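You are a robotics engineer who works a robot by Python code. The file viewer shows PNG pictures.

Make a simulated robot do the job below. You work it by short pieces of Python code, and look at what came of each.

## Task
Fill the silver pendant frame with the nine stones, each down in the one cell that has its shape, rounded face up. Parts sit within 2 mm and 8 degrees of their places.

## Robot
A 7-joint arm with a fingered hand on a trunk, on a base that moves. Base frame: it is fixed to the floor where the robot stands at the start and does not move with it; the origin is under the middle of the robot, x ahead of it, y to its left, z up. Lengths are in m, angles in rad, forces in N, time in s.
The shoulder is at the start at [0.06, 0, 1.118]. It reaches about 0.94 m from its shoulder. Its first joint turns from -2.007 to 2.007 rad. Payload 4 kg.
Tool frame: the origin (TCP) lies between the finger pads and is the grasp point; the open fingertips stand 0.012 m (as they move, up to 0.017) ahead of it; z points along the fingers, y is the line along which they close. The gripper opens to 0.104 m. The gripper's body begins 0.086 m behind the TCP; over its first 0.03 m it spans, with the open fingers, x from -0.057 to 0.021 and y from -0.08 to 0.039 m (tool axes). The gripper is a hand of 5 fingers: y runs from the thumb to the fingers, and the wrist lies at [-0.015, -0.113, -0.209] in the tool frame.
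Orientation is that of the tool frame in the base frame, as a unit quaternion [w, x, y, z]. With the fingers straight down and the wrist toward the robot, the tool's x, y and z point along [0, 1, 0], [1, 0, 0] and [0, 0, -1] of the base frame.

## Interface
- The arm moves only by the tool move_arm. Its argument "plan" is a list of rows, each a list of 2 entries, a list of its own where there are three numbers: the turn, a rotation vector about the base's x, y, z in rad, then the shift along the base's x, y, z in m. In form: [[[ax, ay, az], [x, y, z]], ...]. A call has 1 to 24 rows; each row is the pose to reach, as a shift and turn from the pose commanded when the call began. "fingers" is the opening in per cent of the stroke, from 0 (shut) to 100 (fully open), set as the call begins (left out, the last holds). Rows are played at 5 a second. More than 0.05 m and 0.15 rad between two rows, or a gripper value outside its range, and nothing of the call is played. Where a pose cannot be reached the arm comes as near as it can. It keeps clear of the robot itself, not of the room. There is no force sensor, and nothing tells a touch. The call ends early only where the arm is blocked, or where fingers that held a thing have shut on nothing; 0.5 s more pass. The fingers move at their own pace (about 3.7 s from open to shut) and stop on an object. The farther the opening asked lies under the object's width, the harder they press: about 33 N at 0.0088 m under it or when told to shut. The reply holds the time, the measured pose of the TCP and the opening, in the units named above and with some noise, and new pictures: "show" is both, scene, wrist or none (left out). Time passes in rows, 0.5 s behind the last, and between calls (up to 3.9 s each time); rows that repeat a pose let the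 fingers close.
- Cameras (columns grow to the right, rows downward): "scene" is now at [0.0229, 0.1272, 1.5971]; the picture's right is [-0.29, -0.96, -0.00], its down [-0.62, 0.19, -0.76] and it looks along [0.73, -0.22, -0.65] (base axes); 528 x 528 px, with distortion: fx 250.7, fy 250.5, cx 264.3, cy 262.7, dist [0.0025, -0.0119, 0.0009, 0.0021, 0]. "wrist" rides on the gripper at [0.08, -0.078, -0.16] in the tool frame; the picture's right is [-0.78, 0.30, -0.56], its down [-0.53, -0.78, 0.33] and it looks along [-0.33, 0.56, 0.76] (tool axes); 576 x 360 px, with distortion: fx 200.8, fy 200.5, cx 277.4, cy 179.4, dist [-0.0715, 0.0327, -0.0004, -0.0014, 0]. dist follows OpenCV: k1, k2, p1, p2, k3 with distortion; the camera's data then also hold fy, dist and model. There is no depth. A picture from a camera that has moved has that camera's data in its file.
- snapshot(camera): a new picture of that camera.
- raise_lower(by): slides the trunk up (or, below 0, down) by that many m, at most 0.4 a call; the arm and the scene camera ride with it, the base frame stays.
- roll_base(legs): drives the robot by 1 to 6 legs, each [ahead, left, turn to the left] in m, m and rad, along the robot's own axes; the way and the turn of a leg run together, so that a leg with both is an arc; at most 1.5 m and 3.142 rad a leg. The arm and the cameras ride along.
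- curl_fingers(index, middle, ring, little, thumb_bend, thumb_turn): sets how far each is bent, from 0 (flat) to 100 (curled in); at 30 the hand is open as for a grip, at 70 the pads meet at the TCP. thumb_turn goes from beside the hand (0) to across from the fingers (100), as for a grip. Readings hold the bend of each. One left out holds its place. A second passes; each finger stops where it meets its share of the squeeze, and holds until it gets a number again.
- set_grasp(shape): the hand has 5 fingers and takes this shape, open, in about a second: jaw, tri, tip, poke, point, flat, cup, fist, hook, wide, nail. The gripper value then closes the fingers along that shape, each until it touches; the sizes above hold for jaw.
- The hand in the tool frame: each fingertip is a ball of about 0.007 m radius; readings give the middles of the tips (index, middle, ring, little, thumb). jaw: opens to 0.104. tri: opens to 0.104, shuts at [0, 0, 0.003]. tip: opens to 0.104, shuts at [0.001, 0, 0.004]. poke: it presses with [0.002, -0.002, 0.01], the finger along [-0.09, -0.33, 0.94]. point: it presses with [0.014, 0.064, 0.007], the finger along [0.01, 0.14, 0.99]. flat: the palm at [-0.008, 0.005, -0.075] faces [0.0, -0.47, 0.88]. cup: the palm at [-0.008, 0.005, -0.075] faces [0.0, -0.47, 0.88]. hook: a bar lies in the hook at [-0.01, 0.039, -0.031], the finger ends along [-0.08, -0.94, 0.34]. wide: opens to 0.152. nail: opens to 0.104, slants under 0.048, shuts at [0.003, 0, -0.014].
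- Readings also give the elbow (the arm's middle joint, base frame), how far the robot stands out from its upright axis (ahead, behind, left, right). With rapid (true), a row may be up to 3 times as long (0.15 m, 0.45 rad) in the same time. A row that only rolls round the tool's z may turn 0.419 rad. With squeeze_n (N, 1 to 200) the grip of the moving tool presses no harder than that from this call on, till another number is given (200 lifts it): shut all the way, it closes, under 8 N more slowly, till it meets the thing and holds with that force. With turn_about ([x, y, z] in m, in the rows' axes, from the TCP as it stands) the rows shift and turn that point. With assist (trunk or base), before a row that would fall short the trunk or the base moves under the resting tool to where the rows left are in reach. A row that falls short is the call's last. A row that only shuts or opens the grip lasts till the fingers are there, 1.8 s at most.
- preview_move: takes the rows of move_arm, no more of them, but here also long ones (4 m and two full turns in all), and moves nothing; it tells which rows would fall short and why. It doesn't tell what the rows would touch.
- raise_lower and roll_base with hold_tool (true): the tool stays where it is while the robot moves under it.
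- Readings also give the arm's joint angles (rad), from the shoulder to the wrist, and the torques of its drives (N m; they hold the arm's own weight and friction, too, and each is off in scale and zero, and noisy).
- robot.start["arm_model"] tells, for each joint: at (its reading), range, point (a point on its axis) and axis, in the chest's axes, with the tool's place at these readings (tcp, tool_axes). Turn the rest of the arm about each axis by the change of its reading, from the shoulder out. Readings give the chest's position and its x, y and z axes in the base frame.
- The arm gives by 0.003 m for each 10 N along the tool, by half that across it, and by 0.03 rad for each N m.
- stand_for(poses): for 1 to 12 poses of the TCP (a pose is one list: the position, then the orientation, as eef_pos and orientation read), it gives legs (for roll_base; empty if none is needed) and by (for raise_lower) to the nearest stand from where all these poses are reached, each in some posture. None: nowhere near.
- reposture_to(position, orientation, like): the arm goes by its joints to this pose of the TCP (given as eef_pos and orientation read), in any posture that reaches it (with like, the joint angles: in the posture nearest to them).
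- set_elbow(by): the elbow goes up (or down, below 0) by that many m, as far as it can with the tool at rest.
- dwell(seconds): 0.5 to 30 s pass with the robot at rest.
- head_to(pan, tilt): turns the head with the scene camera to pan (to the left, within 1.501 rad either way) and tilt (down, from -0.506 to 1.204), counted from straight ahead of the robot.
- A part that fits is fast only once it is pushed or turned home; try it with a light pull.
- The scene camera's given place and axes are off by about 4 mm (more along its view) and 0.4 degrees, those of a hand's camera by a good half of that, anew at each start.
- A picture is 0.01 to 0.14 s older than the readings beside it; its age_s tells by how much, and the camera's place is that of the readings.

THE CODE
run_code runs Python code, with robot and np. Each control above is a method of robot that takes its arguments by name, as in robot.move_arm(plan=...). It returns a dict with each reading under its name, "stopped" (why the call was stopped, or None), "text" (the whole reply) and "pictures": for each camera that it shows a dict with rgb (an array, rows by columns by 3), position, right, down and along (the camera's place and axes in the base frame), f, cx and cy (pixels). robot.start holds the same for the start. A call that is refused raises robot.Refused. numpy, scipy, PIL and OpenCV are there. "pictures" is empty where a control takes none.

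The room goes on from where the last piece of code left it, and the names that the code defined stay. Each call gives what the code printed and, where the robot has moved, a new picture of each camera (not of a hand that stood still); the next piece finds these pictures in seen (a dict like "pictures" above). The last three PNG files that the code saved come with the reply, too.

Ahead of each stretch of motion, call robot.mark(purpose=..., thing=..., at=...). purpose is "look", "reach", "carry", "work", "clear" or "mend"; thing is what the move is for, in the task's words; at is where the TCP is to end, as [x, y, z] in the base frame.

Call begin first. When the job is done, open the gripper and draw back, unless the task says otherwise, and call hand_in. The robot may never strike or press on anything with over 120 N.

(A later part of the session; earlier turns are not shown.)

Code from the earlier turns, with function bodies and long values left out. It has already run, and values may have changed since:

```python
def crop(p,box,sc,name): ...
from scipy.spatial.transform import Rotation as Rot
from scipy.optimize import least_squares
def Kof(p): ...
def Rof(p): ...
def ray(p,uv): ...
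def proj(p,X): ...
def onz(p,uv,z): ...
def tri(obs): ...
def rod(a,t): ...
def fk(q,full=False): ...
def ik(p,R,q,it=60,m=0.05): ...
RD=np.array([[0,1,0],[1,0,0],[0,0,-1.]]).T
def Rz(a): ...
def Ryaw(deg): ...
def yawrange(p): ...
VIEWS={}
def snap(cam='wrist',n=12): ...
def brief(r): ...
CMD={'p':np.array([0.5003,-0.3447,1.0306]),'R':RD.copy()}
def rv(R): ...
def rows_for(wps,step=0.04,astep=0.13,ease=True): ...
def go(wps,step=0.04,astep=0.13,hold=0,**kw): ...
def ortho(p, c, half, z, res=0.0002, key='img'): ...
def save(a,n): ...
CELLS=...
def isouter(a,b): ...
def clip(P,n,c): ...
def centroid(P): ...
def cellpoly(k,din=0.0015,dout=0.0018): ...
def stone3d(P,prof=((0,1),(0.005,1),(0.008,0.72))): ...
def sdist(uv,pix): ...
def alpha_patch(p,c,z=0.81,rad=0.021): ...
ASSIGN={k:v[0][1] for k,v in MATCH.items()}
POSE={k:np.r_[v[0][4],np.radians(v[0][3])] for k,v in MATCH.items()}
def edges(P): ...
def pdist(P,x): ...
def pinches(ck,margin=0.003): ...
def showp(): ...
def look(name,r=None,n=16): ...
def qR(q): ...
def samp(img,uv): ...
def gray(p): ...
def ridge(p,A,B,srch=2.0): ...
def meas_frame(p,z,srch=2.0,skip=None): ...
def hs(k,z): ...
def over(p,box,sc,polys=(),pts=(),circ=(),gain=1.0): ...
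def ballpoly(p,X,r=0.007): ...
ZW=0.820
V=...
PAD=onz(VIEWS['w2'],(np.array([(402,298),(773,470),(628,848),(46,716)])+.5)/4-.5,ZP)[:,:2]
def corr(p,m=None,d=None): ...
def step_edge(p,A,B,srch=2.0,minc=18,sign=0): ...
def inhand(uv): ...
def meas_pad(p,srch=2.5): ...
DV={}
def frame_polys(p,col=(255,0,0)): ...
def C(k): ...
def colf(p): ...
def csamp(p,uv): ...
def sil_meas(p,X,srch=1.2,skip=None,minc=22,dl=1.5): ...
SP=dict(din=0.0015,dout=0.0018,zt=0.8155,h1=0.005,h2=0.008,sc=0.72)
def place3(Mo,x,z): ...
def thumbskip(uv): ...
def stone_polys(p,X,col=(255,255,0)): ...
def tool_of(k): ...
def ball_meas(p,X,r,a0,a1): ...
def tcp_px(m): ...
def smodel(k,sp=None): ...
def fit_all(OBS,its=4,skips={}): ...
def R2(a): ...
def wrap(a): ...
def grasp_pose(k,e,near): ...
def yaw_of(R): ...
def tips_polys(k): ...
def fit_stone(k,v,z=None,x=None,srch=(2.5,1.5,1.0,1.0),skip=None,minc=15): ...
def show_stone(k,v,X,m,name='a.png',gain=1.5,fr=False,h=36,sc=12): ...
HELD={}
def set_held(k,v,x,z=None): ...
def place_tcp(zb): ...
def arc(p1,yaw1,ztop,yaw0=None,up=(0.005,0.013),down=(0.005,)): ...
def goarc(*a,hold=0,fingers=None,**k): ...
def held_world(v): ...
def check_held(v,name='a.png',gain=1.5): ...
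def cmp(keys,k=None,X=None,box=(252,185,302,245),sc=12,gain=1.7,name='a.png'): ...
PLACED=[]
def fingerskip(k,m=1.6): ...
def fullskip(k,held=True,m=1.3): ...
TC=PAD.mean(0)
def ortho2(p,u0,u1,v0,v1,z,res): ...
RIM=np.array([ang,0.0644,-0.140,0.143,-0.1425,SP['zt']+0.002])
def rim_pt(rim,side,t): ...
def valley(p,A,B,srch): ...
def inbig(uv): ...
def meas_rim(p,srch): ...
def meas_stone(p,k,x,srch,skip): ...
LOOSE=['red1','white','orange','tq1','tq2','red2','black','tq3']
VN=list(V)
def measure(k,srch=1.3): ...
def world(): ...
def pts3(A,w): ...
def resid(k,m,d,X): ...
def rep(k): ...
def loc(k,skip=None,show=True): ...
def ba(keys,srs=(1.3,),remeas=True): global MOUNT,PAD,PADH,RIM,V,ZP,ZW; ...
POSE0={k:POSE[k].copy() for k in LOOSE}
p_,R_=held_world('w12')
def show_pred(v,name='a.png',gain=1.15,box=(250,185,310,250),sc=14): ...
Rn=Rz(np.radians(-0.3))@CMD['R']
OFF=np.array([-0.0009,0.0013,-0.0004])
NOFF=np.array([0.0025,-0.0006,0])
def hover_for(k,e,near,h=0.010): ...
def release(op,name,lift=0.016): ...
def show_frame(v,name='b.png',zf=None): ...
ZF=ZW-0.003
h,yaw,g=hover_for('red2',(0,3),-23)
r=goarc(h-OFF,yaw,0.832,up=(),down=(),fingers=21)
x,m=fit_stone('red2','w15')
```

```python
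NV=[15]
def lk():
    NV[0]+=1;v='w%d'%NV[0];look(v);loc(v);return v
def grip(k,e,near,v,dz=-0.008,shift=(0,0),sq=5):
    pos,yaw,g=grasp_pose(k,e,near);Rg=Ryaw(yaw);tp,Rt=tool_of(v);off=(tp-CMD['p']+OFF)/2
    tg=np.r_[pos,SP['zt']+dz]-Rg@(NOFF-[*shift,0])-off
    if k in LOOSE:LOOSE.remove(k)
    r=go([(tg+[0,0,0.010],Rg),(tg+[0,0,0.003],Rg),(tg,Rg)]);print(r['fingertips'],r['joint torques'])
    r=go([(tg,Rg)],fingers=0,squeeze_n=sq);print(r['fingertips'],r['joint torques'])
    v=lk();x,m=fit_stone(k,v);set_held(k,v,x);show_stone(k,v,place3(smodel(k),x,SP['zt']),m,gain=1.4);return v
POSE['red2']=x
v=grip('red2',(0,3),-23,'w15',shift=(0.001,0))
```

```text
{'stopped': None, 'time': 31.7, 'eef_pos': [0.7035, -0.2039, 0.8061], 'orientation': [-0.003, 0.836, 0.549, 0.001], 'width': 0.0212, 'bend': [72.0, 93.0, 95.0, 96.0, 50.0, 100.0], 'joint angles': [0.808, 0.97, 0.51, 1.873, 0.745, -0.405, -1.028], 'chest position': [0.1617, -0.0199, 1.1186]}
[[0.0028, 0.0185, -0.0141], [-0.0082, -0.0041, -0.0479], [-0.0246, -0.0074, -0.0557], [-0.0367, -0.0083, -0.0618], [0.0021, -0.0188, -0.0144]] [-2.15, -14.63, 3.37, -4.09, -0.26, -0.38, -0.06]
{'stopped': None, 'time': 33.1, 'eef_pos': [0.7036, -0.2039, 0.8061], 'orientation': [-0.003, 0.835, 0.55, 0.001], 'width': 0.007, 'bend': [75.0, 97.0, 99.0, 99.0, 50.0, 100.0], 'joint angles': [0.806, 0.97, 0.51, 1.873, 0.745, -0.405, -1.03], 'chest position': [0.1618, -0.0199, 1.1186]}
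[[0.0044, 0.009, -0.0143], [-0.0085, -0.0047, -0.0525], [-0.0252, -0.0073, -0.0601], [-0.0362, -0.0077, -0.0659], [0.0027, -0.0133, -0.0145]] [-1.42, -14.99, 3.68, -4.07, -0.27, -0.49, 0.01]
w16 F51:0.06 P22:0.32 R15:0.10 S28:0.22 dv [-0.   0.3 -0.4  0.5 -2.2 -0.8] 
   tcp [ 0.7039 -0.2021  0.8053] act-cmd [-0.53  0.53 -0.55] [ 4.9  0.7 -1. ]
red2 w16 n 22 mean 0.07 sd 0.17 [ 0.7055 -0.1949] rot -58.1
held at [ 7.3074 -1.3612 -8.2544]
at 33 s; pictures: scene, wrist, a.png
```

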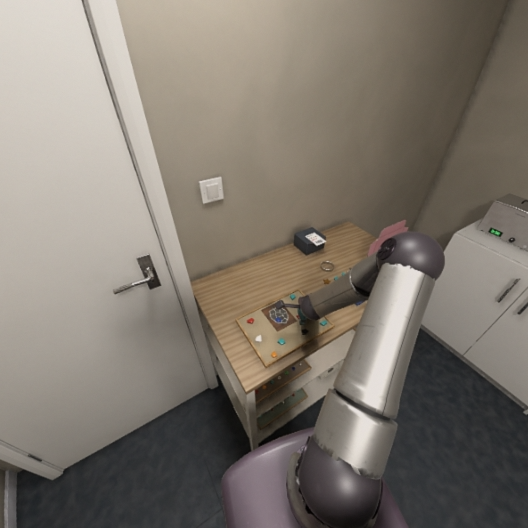

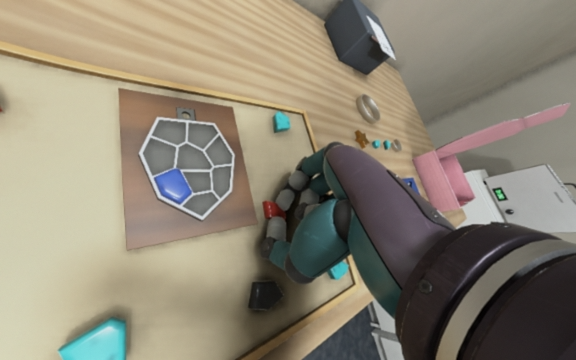

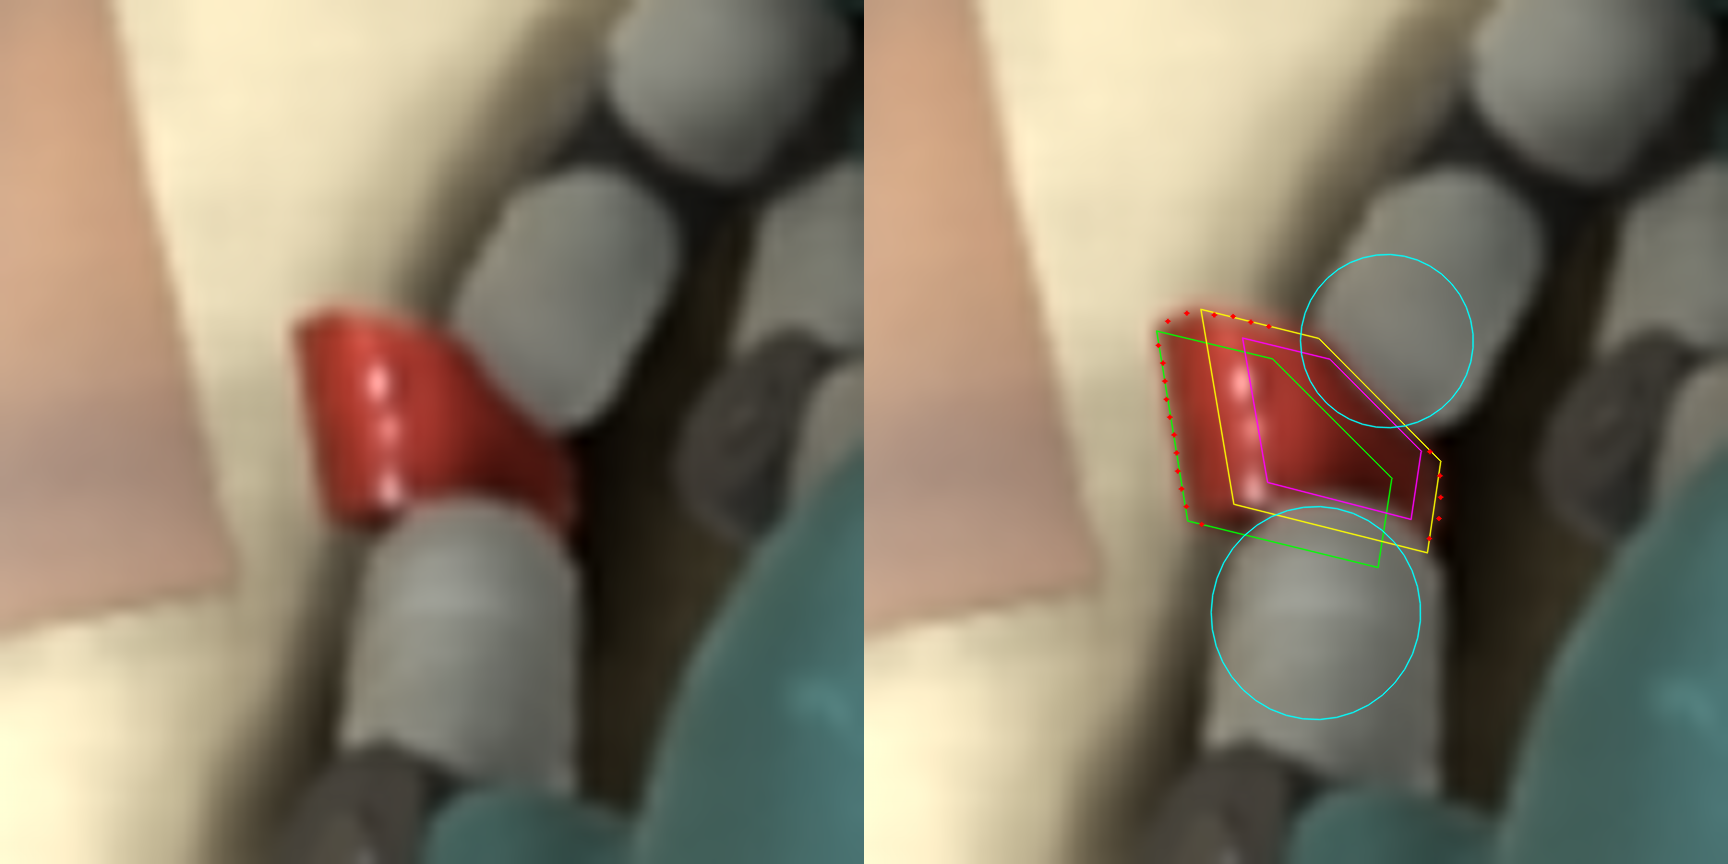

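```python
def fit_held(v,srs=(2.0,1.3,1.0),sig=(0.6,0.3,1.5,4,4,4),minc=15,skip=None,update=True):
    """refit the stone in the tool frame: shift x,y,z (mm), turn about tool x,y,z (deg)"""
    k=HELD['k'];p=C(v);tp,Rt=tool_of(v);Mo=smodel(k);sk=skip or fingerskip(v);y=np.zeros(6);cen=np.array([0,0,0.004])
    def pose(y):
        D=Rot.from_rotvec(np.radians(y[3:])).as_matrix();R=D@HELD['R'];return HELD['p']+y[:3]*1e-3+HELD['R']@cen-R@cen,R
    def X(y): q,R=pose(y);return (Mo@R.T+q)@Rt.T+tp
    for sr in srs:
        m=sil_meas(p,X(y),sr,sk,minc);R=least_squares(lambda y:np.r_[sdist(proj(p,X(y)),m)/.3,y/np.array(sig)],y,loss='soft_l1');y=R.x
    e=R.fun[:-6]*.3;print('in-grip change',y.round(2),'n',len(m),'mean %.2f sd %.2f'%(e.mean(),e.std()));show_stone(k,v,X(y),m,gain=1.3)
    if update: HELD['p0'],HELD['R0']=HELD['p'],HELD['R'];HELD['p'],HELD['R']=pose(y)
    return y
def lift(name):
    pt,Rp=place_tcp(ZW-0.002);robot.mark(purpose='carry',thing=name,at=pt.tolist())
    r=go([(CMD['p']+[0,0,0.004],CMD['R']),(CMD['p']+[0,0,0.02],CMD['R'],0.008)]);print(r['fingertips'],r['joint torques'])
    v=lk();y=fit_held(v);cmp([HELD['v'],v],name='b.png',gain=1.3,sc=10);return v
v=lift('small red stone')
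```

```text
{'stopped': None, 'time': 34.2, 'eef_pos': [0.7044, -0.2049, 0.8257], 'orientation': [-0.003, 0.835, 0.55, 0.001], 'width': 0.0066, 'bend': [75.0, 99.0, 100.0, 100.0, 50.0, 100.0], 'joint angles': [0.787, 0.904, 0.485, 1.888, 0.801, -0.363, -1.045], 'chest position': [0.1617, -0.0198, 1.1186]}
[[0.0034, 0.0094, -0.0127], [-0.0077, -0.0027, -0.0572], [-0.0251, -0.0045, -0.0647], [-0.0372, -0.0056, -0.0687], [0.0027, -0.0133, -0.0145]] [-1.73, -15.07, 2.93, -4.34, -0.19, -0.39, -0.07]
w17 F51:0.06 P24:0.31 R17:0.10 S26:0.25 dv [-1.1  0.6  0.4  1.1 -3.5  0.1] 
   tcp [ 0.7038 -0.2024  0.825 ] act-cmd [-0.54  0.18 -0.83] [ 3.5  0.  -2.3]
in-grip change [ 0.62  0.09  0.01 -3.68  1.69 -2.44] n 22 mean 0.02 sd 0.29
at 34 s; pictures: scene, wrist, a.png, b.png
```

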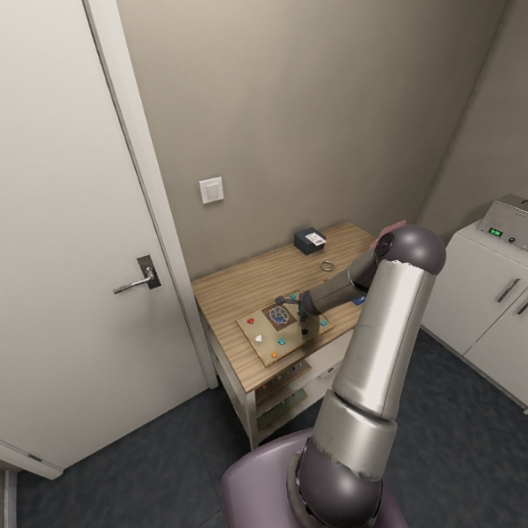

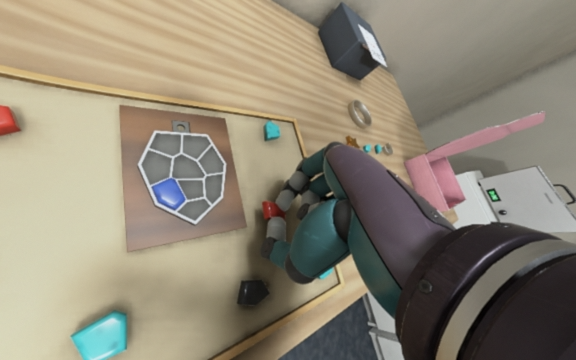

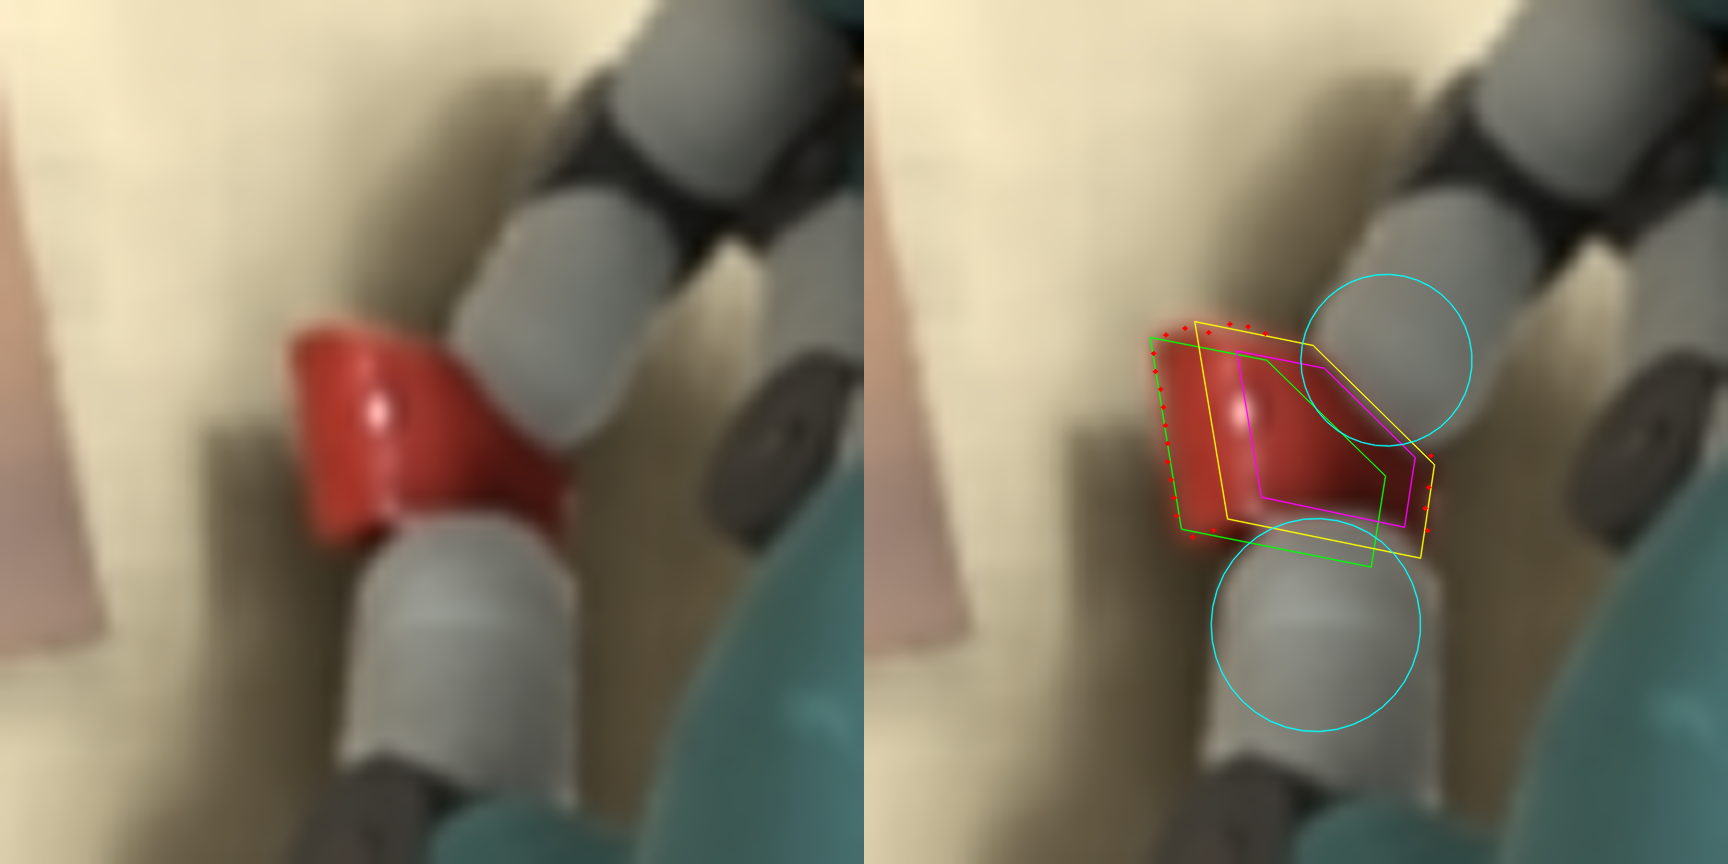

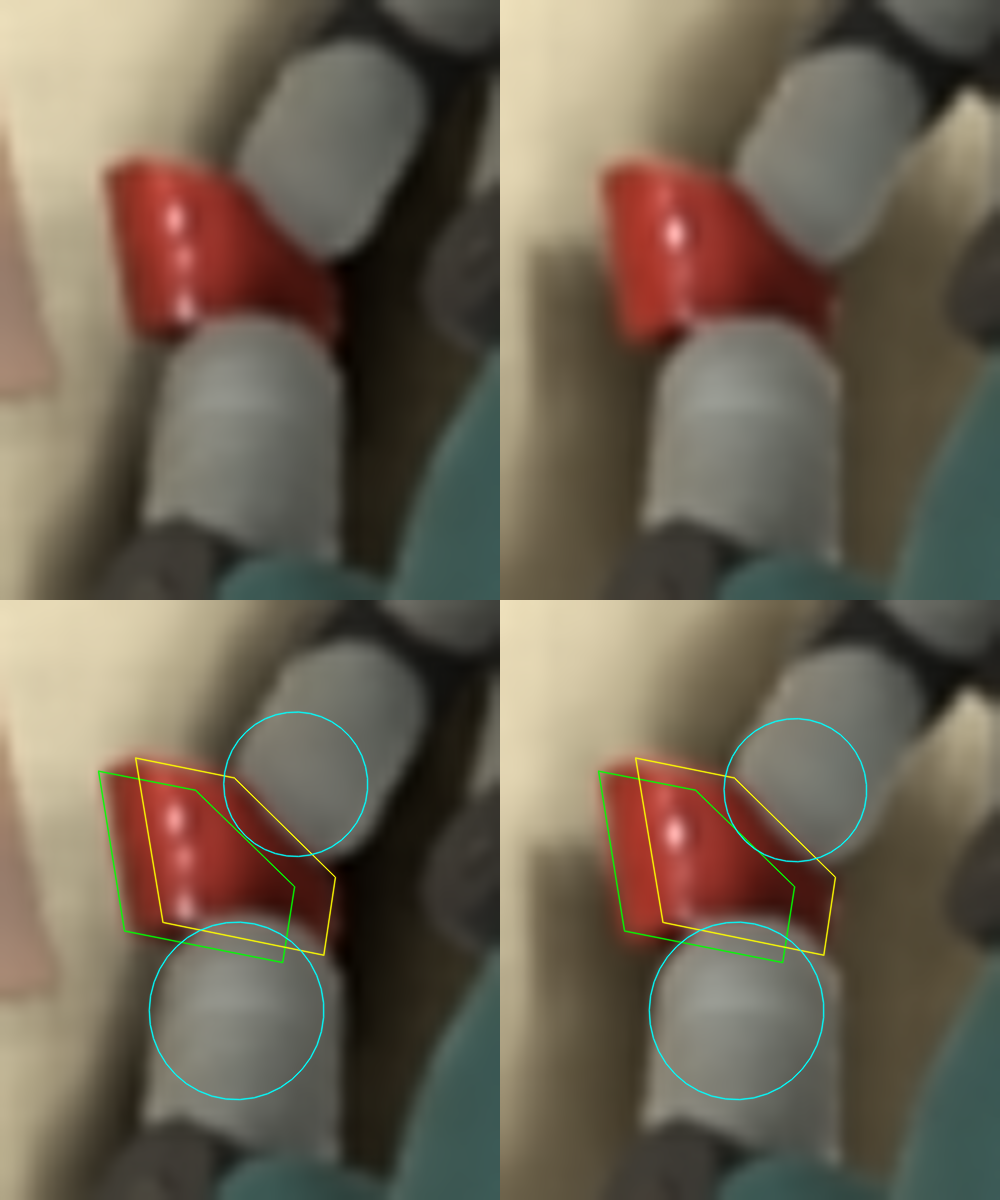

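```python
def frame_shift(k):
    A=VIEWS[k]['A'];w=world();c=w['vv'].mean(0)
    def f(y):
        w2=dict(w);w2['vv']=(w['vv']-c)@R2(np.radians(y[8])).T+c+y[6:8]*1e-3
        return np.r_[y[:3]/.75,y[3:6]/.8,y[6:]/2,resid(k,None,y[:6],pts3(A,w2))/A['sg']]
    R=least_squares(f,np.r_[DV[k],0,0,0],loss='soft_l1');e=R.fun[9:]*A['sg'];print(k,R.x.round(2),[round(float(np.sqrt(np.mean(e[A['ty']==i]**2))),2) for i in range(3) if (A['ty']==i).any()]);return R.x
for k in('w2','w8','w9','w12','w13','w14','w15','w16','w17'):frame_shift(k)
```

```text
w2 [-0.71  0.74 -0.14 -0.18  0.12 -0.36 -0.01  0.02  0.  ] [0.05, 0.11, 0.03]
w8 [ 0.15 -0.45 -0.64  0.01 -0.03 -0.96 -0.01 -0.    0.05] [0.06, 0.14, 0.04]
w9 [-0.07  0.01  0.89 -0.12  0.15 -0.54  0.02 -0.02  0.01] [0.04, 0.04, 0.05]
w12 [-0.1   0.15 -0.74  0.19 -0.08  0.27  0.    0.03 -0.06] [0.06, 0.06, 0.05]
w13 [ 0.44 -0.11  0.11  0.06 -0.5   0.57 -0.16 -0.12 -0.46] [0.05, 0.22, 0.07]
w14 [ 0.32  0.37 -0.69  1.12 -0.42  1.22 -0.31  0.25 -0.29] [0.02, 0.16, 0.12]
w15 [ 0.12  0.43  0.1  -0.44  0.08 -0.78  0.18  0.19  0.15] [0.06, 0.15, 0.07]
w16 [ 0.43  0.67 -0.23 -0.17 -0.34 -1.05  0.18  0.23  0.09] [0.05, 0.14, 0.08]
w17 [-0.34  0.98  0.64  0.09 -0.34 -0.24  0.26  0.25  0.06] [0.06, 0.11, 0.08]
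at 34 s; pictures: none, as the robot has not moved
```

```python
V0={k:v.copy() for k,v in V.items()};FC=np.mean(list(V0.values()),0);FR=np.zeros(3)
def fr_apply(P,fr): return (P-FC)@R2(np.radians(fr[2])).T+FC+fr[:2]*1e-3
def set_fr(fr):
    global FR,V
    FR=np.array(fr,float);V={k:fr_apply(v,FR) for k,v in V0.items()}
def cellpoly(k,din=SP['din'],dout=SP['dout']):
    ns=CELLS[k];P0=np.array([V0[n] for n in ns]);m=P0.mean(0);P=P0.copy()
    for i in range(len(ns)):
        a,b=P0[i],P0[(i+1)%len(ns)];t=(b-a)/np.linalg.norm(b-a);n=np.array([t[1],-t[0]])
        if n@(a-m)<0:n=-n
        P=clip(P,n,a@n-(dout if isouter(ns[i],ns[(i+1)%len(ns)]) else din))
    return P
def target(k): return np.r_[fr_apply(centroid(cellpoly(ASSIGN[k])),FR),np.radians(FR[2])]
def fullskip(k,held=True,m=1.3):
    DV.setdefault(k,np.zeros(6));f=fingerskip(k,m);p=C(k);hs=[]
    if held: p_,R_=held_world(k);hs.append(proj(p,smodel(HELD['k'])@R_.T+p_))
    for q in PLACED: hs.append(proj(p,place3(smodel(q),target(q),ZF)[len(cellpoly(ASSIGN[q])):]))
    return lambda uv:f(uv) or any((sdist(h,np.array(uv).reshape(-1,2))<m).any() for h in hs)
VV0=np.array([V0[n] for n in VN])
def loc(k,skip=None,show=True,sf=0.3,srs=(2.2,1.5,1.2)):
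    DV[k]=np.zeros(6);f0=FR.copy()
    for sr in srs:
        VIEWS[k]['skip']=skip or fullskip(k,HELD.get('k') is not None);A=measure(k,sr);w=world()
        def f(y):
            w['vv']=fr_apply(VV0,y[6:]);return np.r_[y[:3]/.75,y[3:6]/.8,(y[6:]-f0)/sf,resid(k,None,y[:6],pts3(A,w))/A['sg']]
        y0=np.r_[DV[k],FR];R=least_squares(lambda y:f(y0+y),y0*0,loss='soft_l1');DV[k]=(y0+R.x)[:6];set_fr((y0+R.x)[6:])
    tp,Rt=tool_of(k);c=VIEWS[k]['r']['cmd'];VIEWS[k]['fr']=FR.copy()
    if show:print(rep(k),'frame',FR.round(2),'\n   tcp',tp,'act-cmd',((tp-c[0])*1e3).round(2),(rv(Rt@c[1].T)*1e3).round(1))
    return tp,Rt
def place_tcp(zb):
    t=target(HELD['k']);Rh=RD@HELD['R'];R=Ryaw(np.degrees(t[2]-np.arctan2(Rh[1,0]-Rh[0,1],Rh[0,0]+Rh[1,1])));return np.r_[t[:2],zb]-R@HELD['p'],R
def held_err(v):
    p_,R_=held_world(v);t=target(HELD['k']);return np.r_[p_[:2]-t[:2],p_[2]-ZW],np.arctan2(R_[1,0]-R_[0,1],R_[0,0]+R_[1,1])-t[2]
def show_pred(v,name='a.png',gain=1.15,box=(250,180,310,245),sc=14):
    pc=C(v);p_,R_=held_world(v);X=smodel(HELD['k'])@R_.T+p_;e,a=held_err(v)
    save(np.hstack([over(pc,box,sc,gain=gain),over(pc,box,sc,frame_polys(pc)+stone_polys(pc,X)[:2],gain=gain)]),name)
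    print('pred err mm',(e*1e3).round(2),'deg %.1f'%np.degrees(a))
set_fr([0.2,0.23,0.1]);loc('w16');loc('w17')
x,m=fit_stone('red2','w16');set_held('red2','w16',x)
fit_held.__defaults__=((2.0,1.3,1.0),(0.3,0.2,1.5,1.2,1.5,1.5),15,None,True)
fit_held('w17')
def carry(h=0.003,ztop=0.828,yawhint=None):
    pt,Rp=place_tcp(ZW+h);vprev='w%d'%NV[0]
    r=goarc(pt-OFF,yaw_of(Rp),ztop,up=(),down=(0.003,));print(r['fingertips'],r['joint torques'])
    v=lk();show_pred(v);cmp([vprev,v],name='b.png',gain=1.2,sc=10);return v
v=carry()
```

```text
w16 F51:0.05 P22:0.14 R15:0.07 S28:0.26 dv [ 0.4  0.7 -0.2 -0.2 -0.3 -1. ] frame [0.18 0.23 0.09] 
   tcp [ 0.704  -0.2019  0.8054] act-cmd [-0.42  0.75 -0.41] [ 4.2  2.6 -1.3]
w17 F51:0.06 P24:0.11 R17:0.08 S26:0.31 dv [-0.3  1.   0.6  0.1 -0.4 -0.2] frame [0.26 0.25 0.07] 
   tcp [ 0.7041 -0.2022  0.8252] act-cmd [-0.33  0.43 -0.6 ] [ 2.6  3.2 -2.6]
red2 w16 n 22 mean 0.08 sd 0.17 [ 0.7057 -0.1947] rot -58.0
held at [ 7.2582 -1.2821 -8.1239]
in-grip change [ 0.3   0.09  0.6  -0.23  0.97  0.72] n 23 mean -0.05 sd 0.35
{'stopped': None, 'time': 36.9, 'eef_pos': [0.7102, -0.1404, 0.8148], 'orientation': [-0.002, 0.458, 0.889, 0.002], 'width': 0.0065, 'bend': [75.0, 99.0, 100.0, 100.0, 50.0, 100.0], 'joint angles': [0.93, 1.056, 0.639, 1.705, 0.26, 0.272, -1.504], 'chest position': [0.1618, -0.0201, 1.1182]}
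[[0.0034, 0.0094, -0.0127], [-0.0077, -0.0027, -0.0572], [-0.0251, -0.0045, -0.0647], [-0.0372, -0.0056, -0.0687], [0.0027, -0.0133, -0.0145]] [-1.19, -15.92, 5.2, -3.82, 0.23, -0.03, -0.04]
w18 F13:0.05 P9:0.12 R19:0.10 S187:0.34 dv [-0.7  0.8 -0.3  1.4 -0.2  0.1] frame [0.09 0.41 0.1 ] 
   tcp [ 0.7102 -0.137   0.8145] act-cmd [-1.36  1.05 -0.53] [6.9 1.3 3. ]
pred err mm [-0.3  -0.46  2.91] deg 0.1
at 37 s; pictures: scene, wrist, a.png, b.png
```

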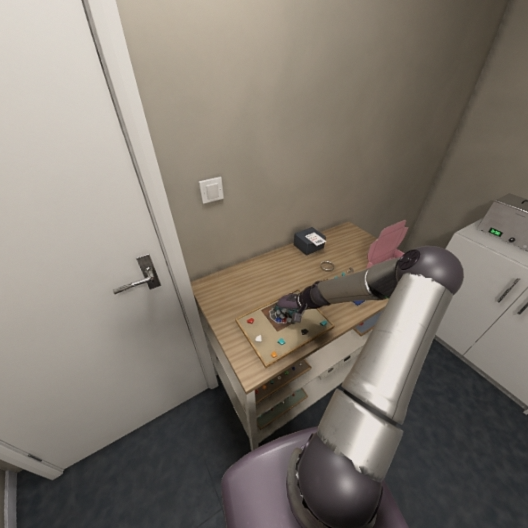

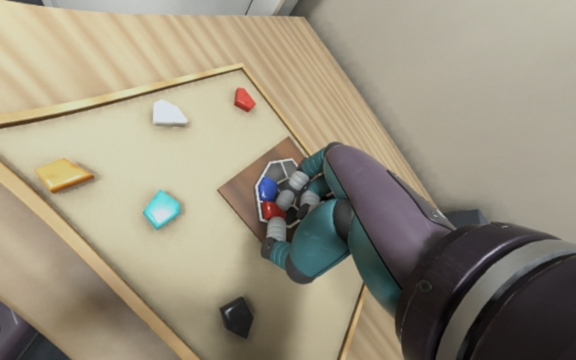

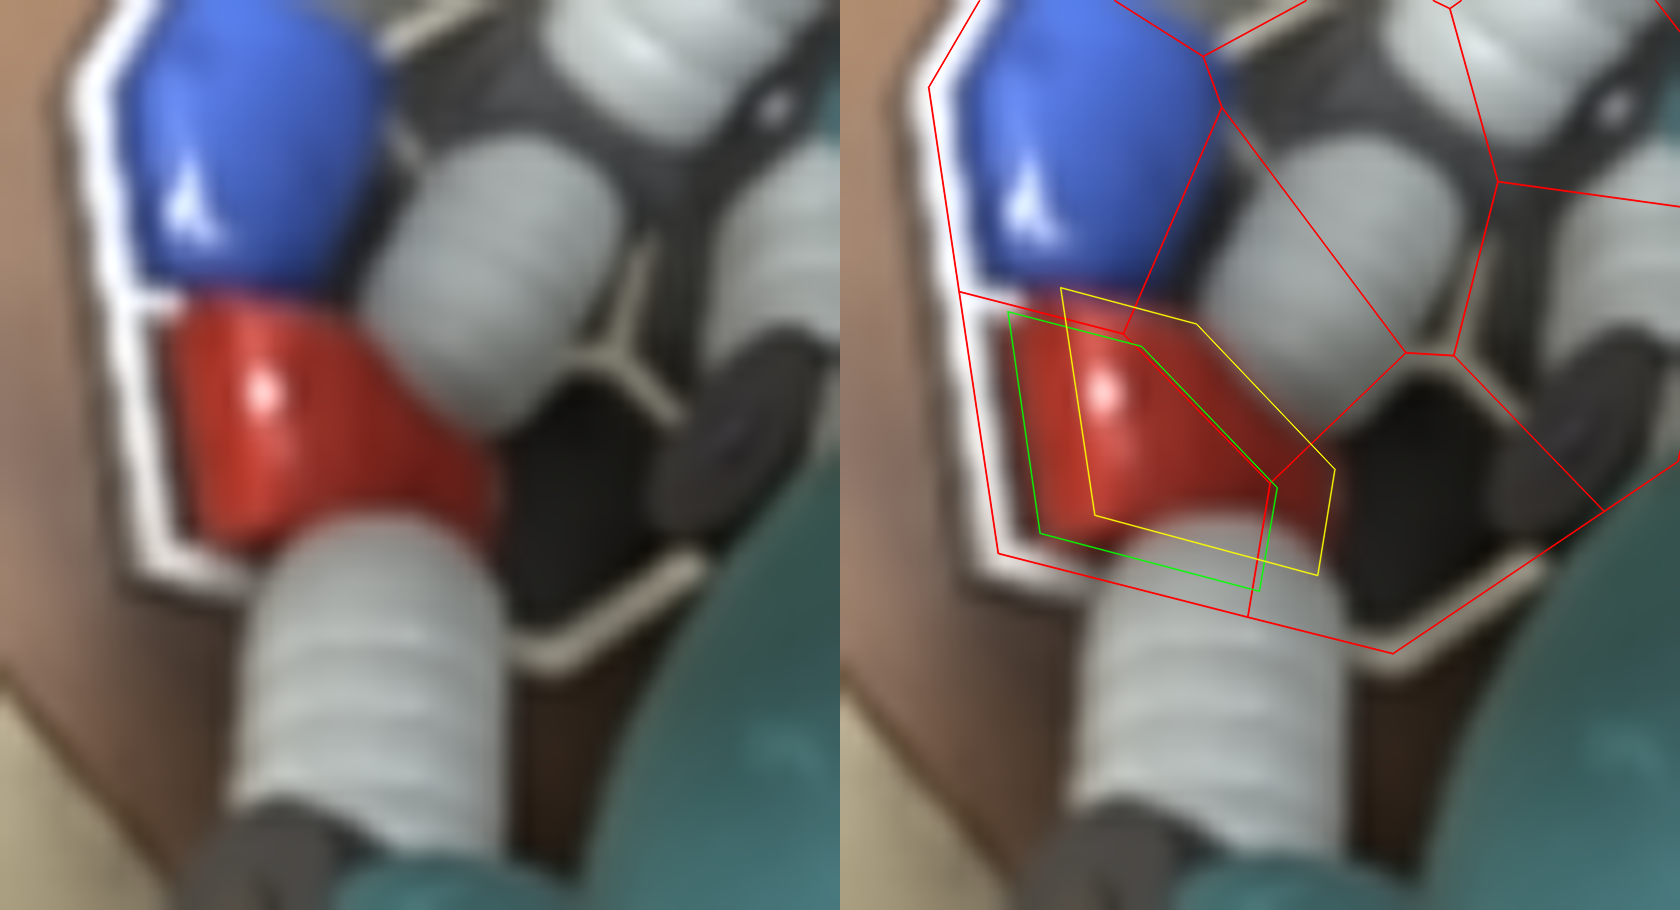

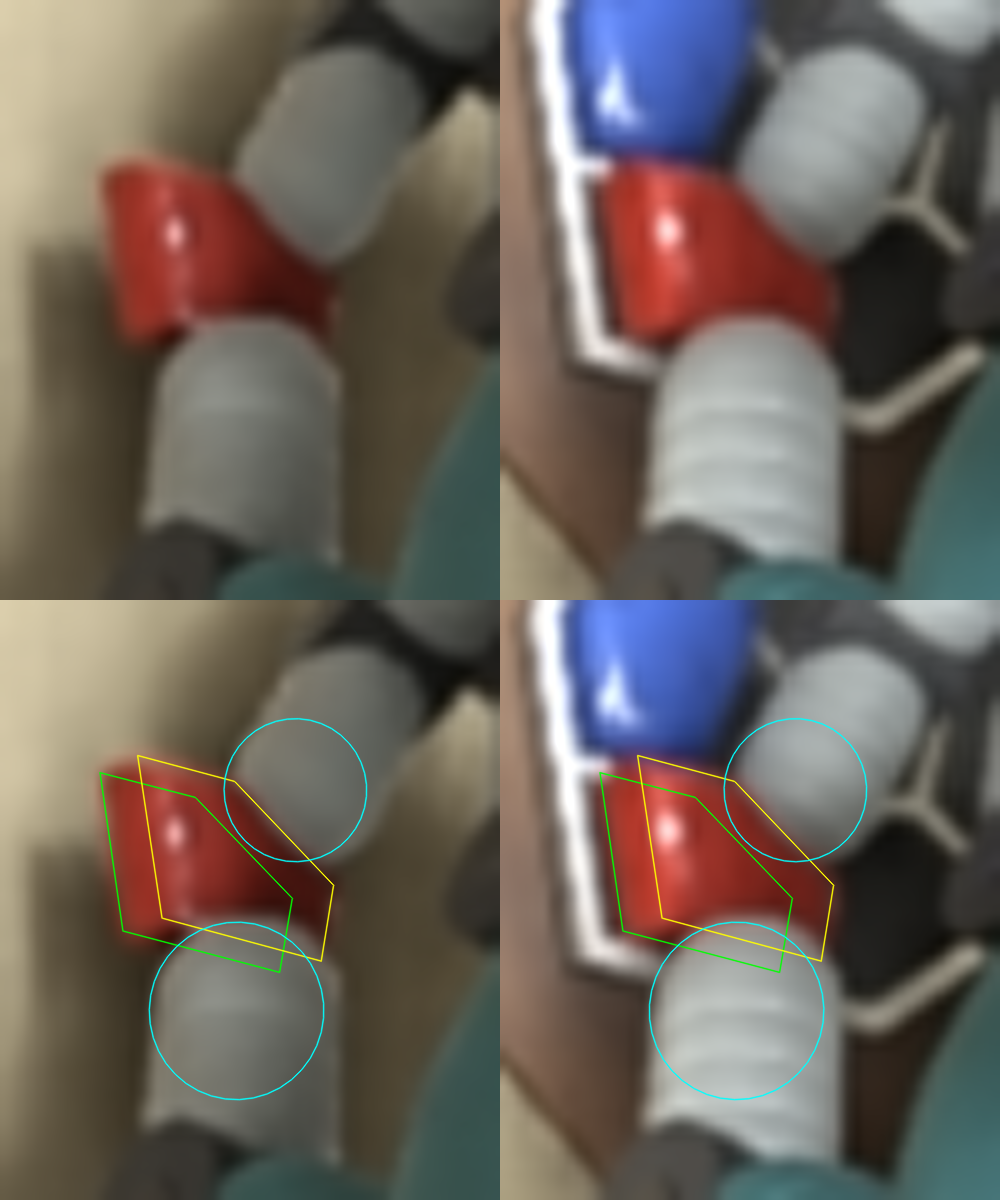

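```python
def insert(v,tcpz=0.8106,bias=(-0.0001,-0.00015)):
    e,a=held_err(v);tp,Rt=tool_of(v);Rn=Rz(-a)@CMD['R'];d=np.r_[-e[:2]+bias,0]-(Rn-CMD['R'])@HELD['p'];dz=tcpz-tp[2];P=CMD['p']+d
    r=go([(P+[0,0,dz*0.35],Rn),(P+[0,0,dz*0.7],Rn),(P+[0,0,dz],Rn)]);print(r['fingertips'],r['joint torques'])
    v2=lk();show_pred(v2);cmp([v,v2],name='b.png',gain=1.2,sc=10);return v2
v=insert(v)
```

```text
{'stopped': None, 'time': 37.8, 'eef_pos': [0.7095, -0.1385, 0.8117], 'orientation': [-0.002, 0.458, 0.889, 0.002], 'width': 0.0066, 'bend': [75.0, 99.0, 100.0, 100.0, 50.0, 100.0], 'joint angles': [0.93, 1.065, 0.641, 1.702, 0.257, 0.267, -1.503], 'chest position': [0.1617, -0.0201, 1.118]}
[[0.0039, 0.0093, -0.0132], [-0.0077, -0.0027, -0.0572], [-0.0251, -0.0045, -0.0647], [-0.0372, -0.0056, -0.0687], [0.0027, -0.0133, -0.0145]] [-1.57, -14.23, 4.47, -3.86, 0.11, -0.08, -0.05]
w19 F14:0.06 P9:0.13 R20:0.11 S191:0.36 dv [ 0.   0.2  0.1  1.1 -0.5  0.7] frame [-0.26  0.46  0.02] 
   tcp [ 0.7106 -0.1364  0.8114] act-cmd [-1.17  1.36  0.29] [7.3 1.2 5.2]
pred err mm [ 0.43  0.06 -0.19] deg 0.2
at 38 s; pictures: scene, wrist, a.png, b.png
```

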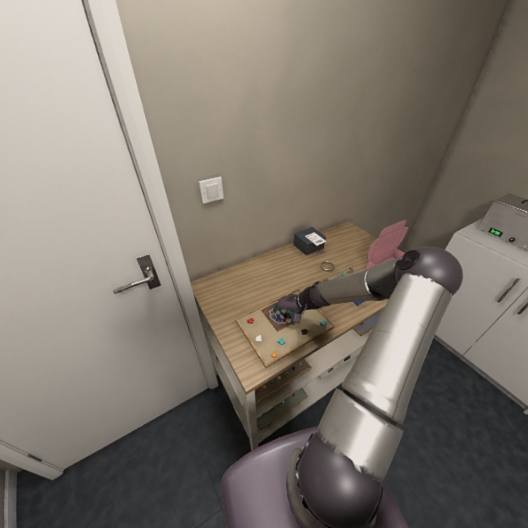

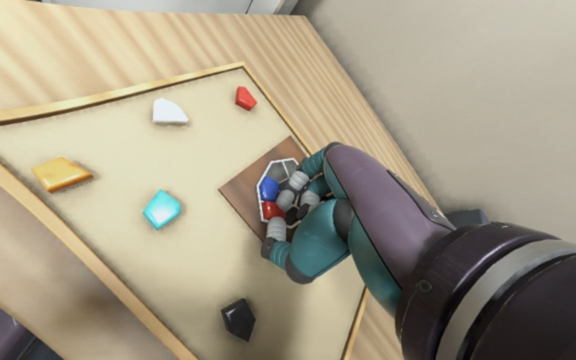

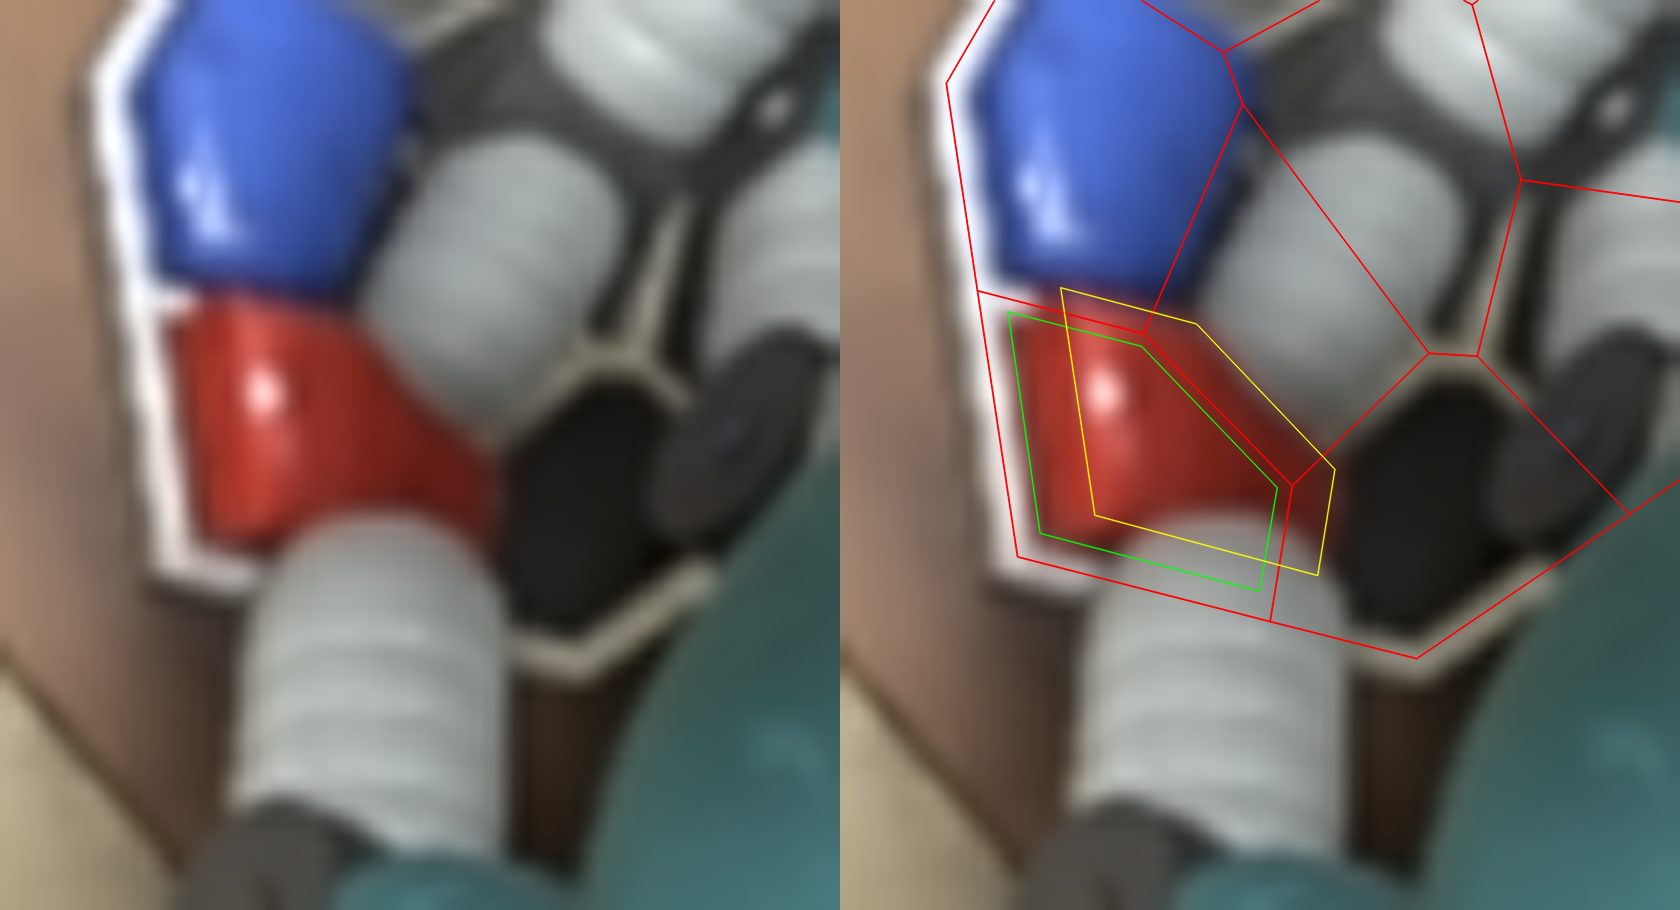

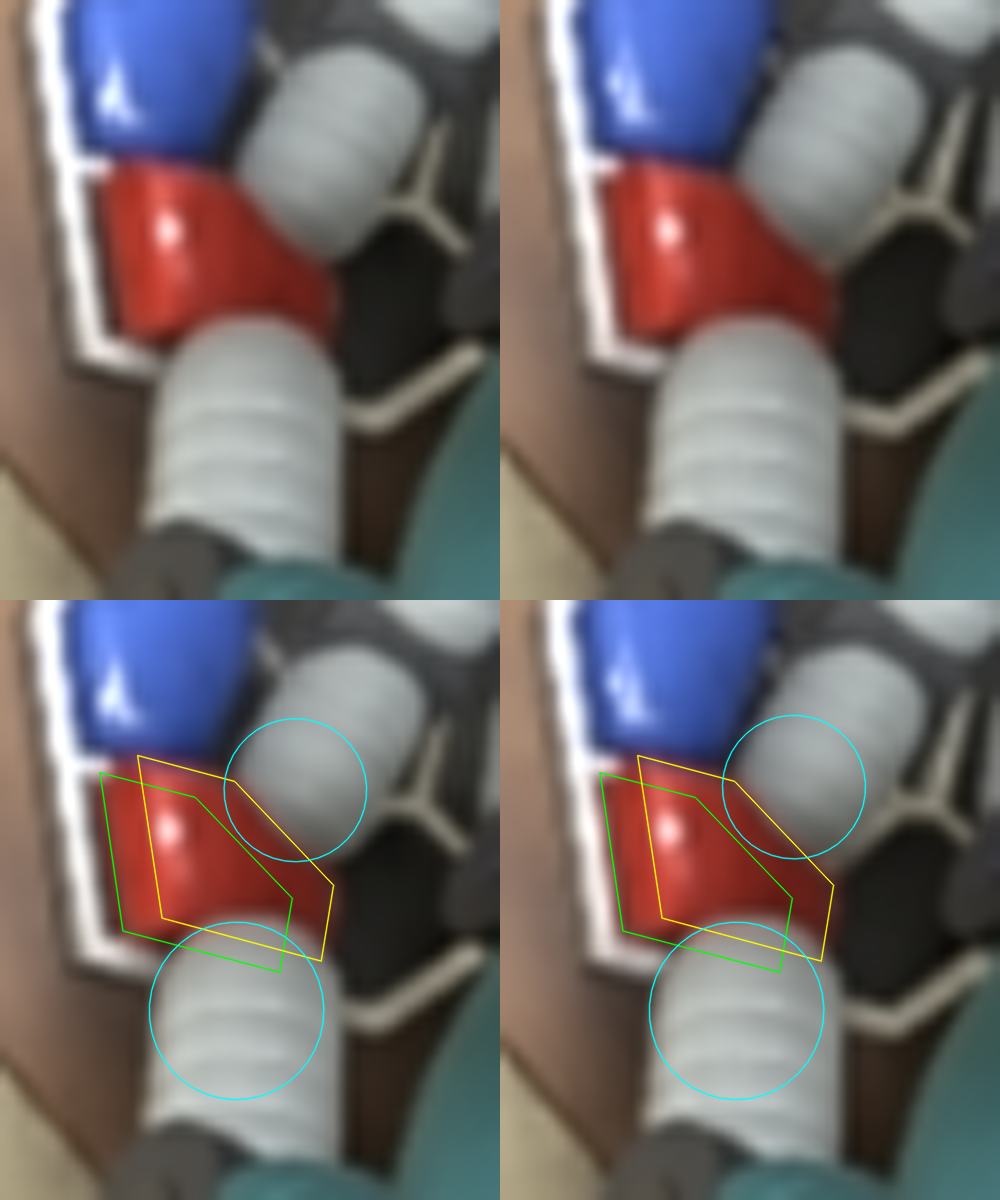

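```python
r=go([(CMD['p']+[-0.00045,0,0.0001],CMD['R'])])
r=release(16,'small red stone');print(r['fingertips'])
h,yaw,g=hover_for('tq3',(0,3),17);print(h,yaw,g['width'])
def uv_tray(X): return (np.array(X)[...,:2]-TC)@R2(RIM[0])
for sg in(1,-1): print(uv_tray(h+Ryaw(yaw)@[0.0025,sg*0.0185,0]),RIM)
robot.mark(purpose='reach',thing='long turquoise stone',at=(h-[0,0,0.018]).tolist())
r=goarc(h-OFF,yaw,0.832,up=(),down=(),fingers=20);print(r['fingertips'],r['joint torques'])
def at_hover(k):
    v=lk();x,m=fit_stone(k,v);show_stone(k,v,place3(smodel(k),x,SP['zt']),m,h=44,sc=10,gain=1.2);show_frame(v);print('was',POSE[k][:2],np.degrees(POSE[k][2]));return v,x
def show_frame(v,name='b.png',zf=None):
    pc=C(v);uv=proj(pc,np.c_[np.array(list(V.values())),[ZW]*len(V)]);c=((uv.min(0)+uv.max(0))/2).astype(int);h=int(np.ptp(uv,axis=0).max()/2)+8;c=np.clip(c,h,[575-h,359-h]);box=(c[0]-h,c[1]-h,c[0]+h,c[1]+h);pl=[];sc=int(450/h)
    for q in PLACED: pl+=stone_polys(pc,place3(smodel(q),target(q),zf or ZF))[1:2]
    save(np.hstack([over(pc,box,sc,gain=1.05),over(pc,box,sc,pl,gain=1.05)]),name)
v,x=at_hover('tq3')
```

```text
{'stopped': None, 'time': 38.1, 'eef_pos': [0.7096, -0.1386, 0.8116], 'orientation': [-0.003, 0.458, 0.889, 0.003], 'width': 0.0067, 'bend': [75.0, 99.0, 100.0, 100.0, 50.0, 100.0], 'joint angles': [0.93, 1.065, 0.639, 1.702, 0.257, 0.269, -1.503], 'chest position': [0.1617, -0.02, 1.118]}
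{'stopped': None, 'time': 40.0, 'eef_pos': [0.7113, -0.1383, 0.8275], 'orientation': [-0.003, 0.457, 0.889, 0.002], 'width': 0.0177, 'bend': [73.0, 93.0, 95.0, 96.0, 50.0, 100.0], 'joint angles': [0.93, 1.023, 0.644, 1.716, 0.262, 0.288, -1.484], 'chest position': [0.1618, -0.02, 1.1179]}
[[0.0027, 0.0157, -0.0138], [-0.0084, -0.0034, -0.0473], [-0.0251, -0.0074, -0.0558], [-0.0373, -0.0083, -0.0618], [0.003, -0.0171, -0.0154]]
[ 0.655  -0.2718  0.8236] 17.435330079424418 0.012916477047482522
[-0.1011 -0.1207] [ 0.2561  0.0661 -0.1422  0.1444 -0.1437  0.8145]
[-0.1381 -0.1225] [ 0.2561  0.0661 -0.1422  0.1444 -0.1437  0.8145]
{'stopped': None, 'time': 41.7, 'eef_pos': [0.6545, -0.2746, 0.8236], 'orientation': [-0.002, 0.591, 0.806, 0.003], 'width': 0.0212, 'bend': [72.0, 93.0, 95.0, 96.0, 50.0, 100.0], 'joint angles': [1.223, 1.028, 0.641, 1.726, 0.279, 0.26, -1.489], 'chest position': [0.1603, -0.0207, 1.1171]}
[[0.0024, 0.0187, -0.015], [-0.0084, -0.0034, -0.0473], [-0.0251, -0.0074, -0.0558], [-0.0373, -0.0083, -0.0618], [0.0039, -0.0195, -0.0153]] [-1.24, -15.01, 4.81, -4.41, 0.13, -0.23, -0.04]
w20 F44:0.08 P24:0.11 R11:0.09 S112:0.24 dv [ 0.2  0.2  0.1 -0.2 -0.2 -1.6] frame [-0.09  0.3   0.03] 
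   tcp [ 0.6542 -0.2727  0.8237] act-cmd [-1.68  0.36 -0.31] [ 6.6 -0.7  1.8]
tq3 w20 n 33 mean -0.01 sd 0.25 [ 0.654  -0.2691] rot 101.3
was [ 0.6538 -0.2691] 103.03894612536962
at 42 s; pictures: scene, wrist, a.png, b.png
```

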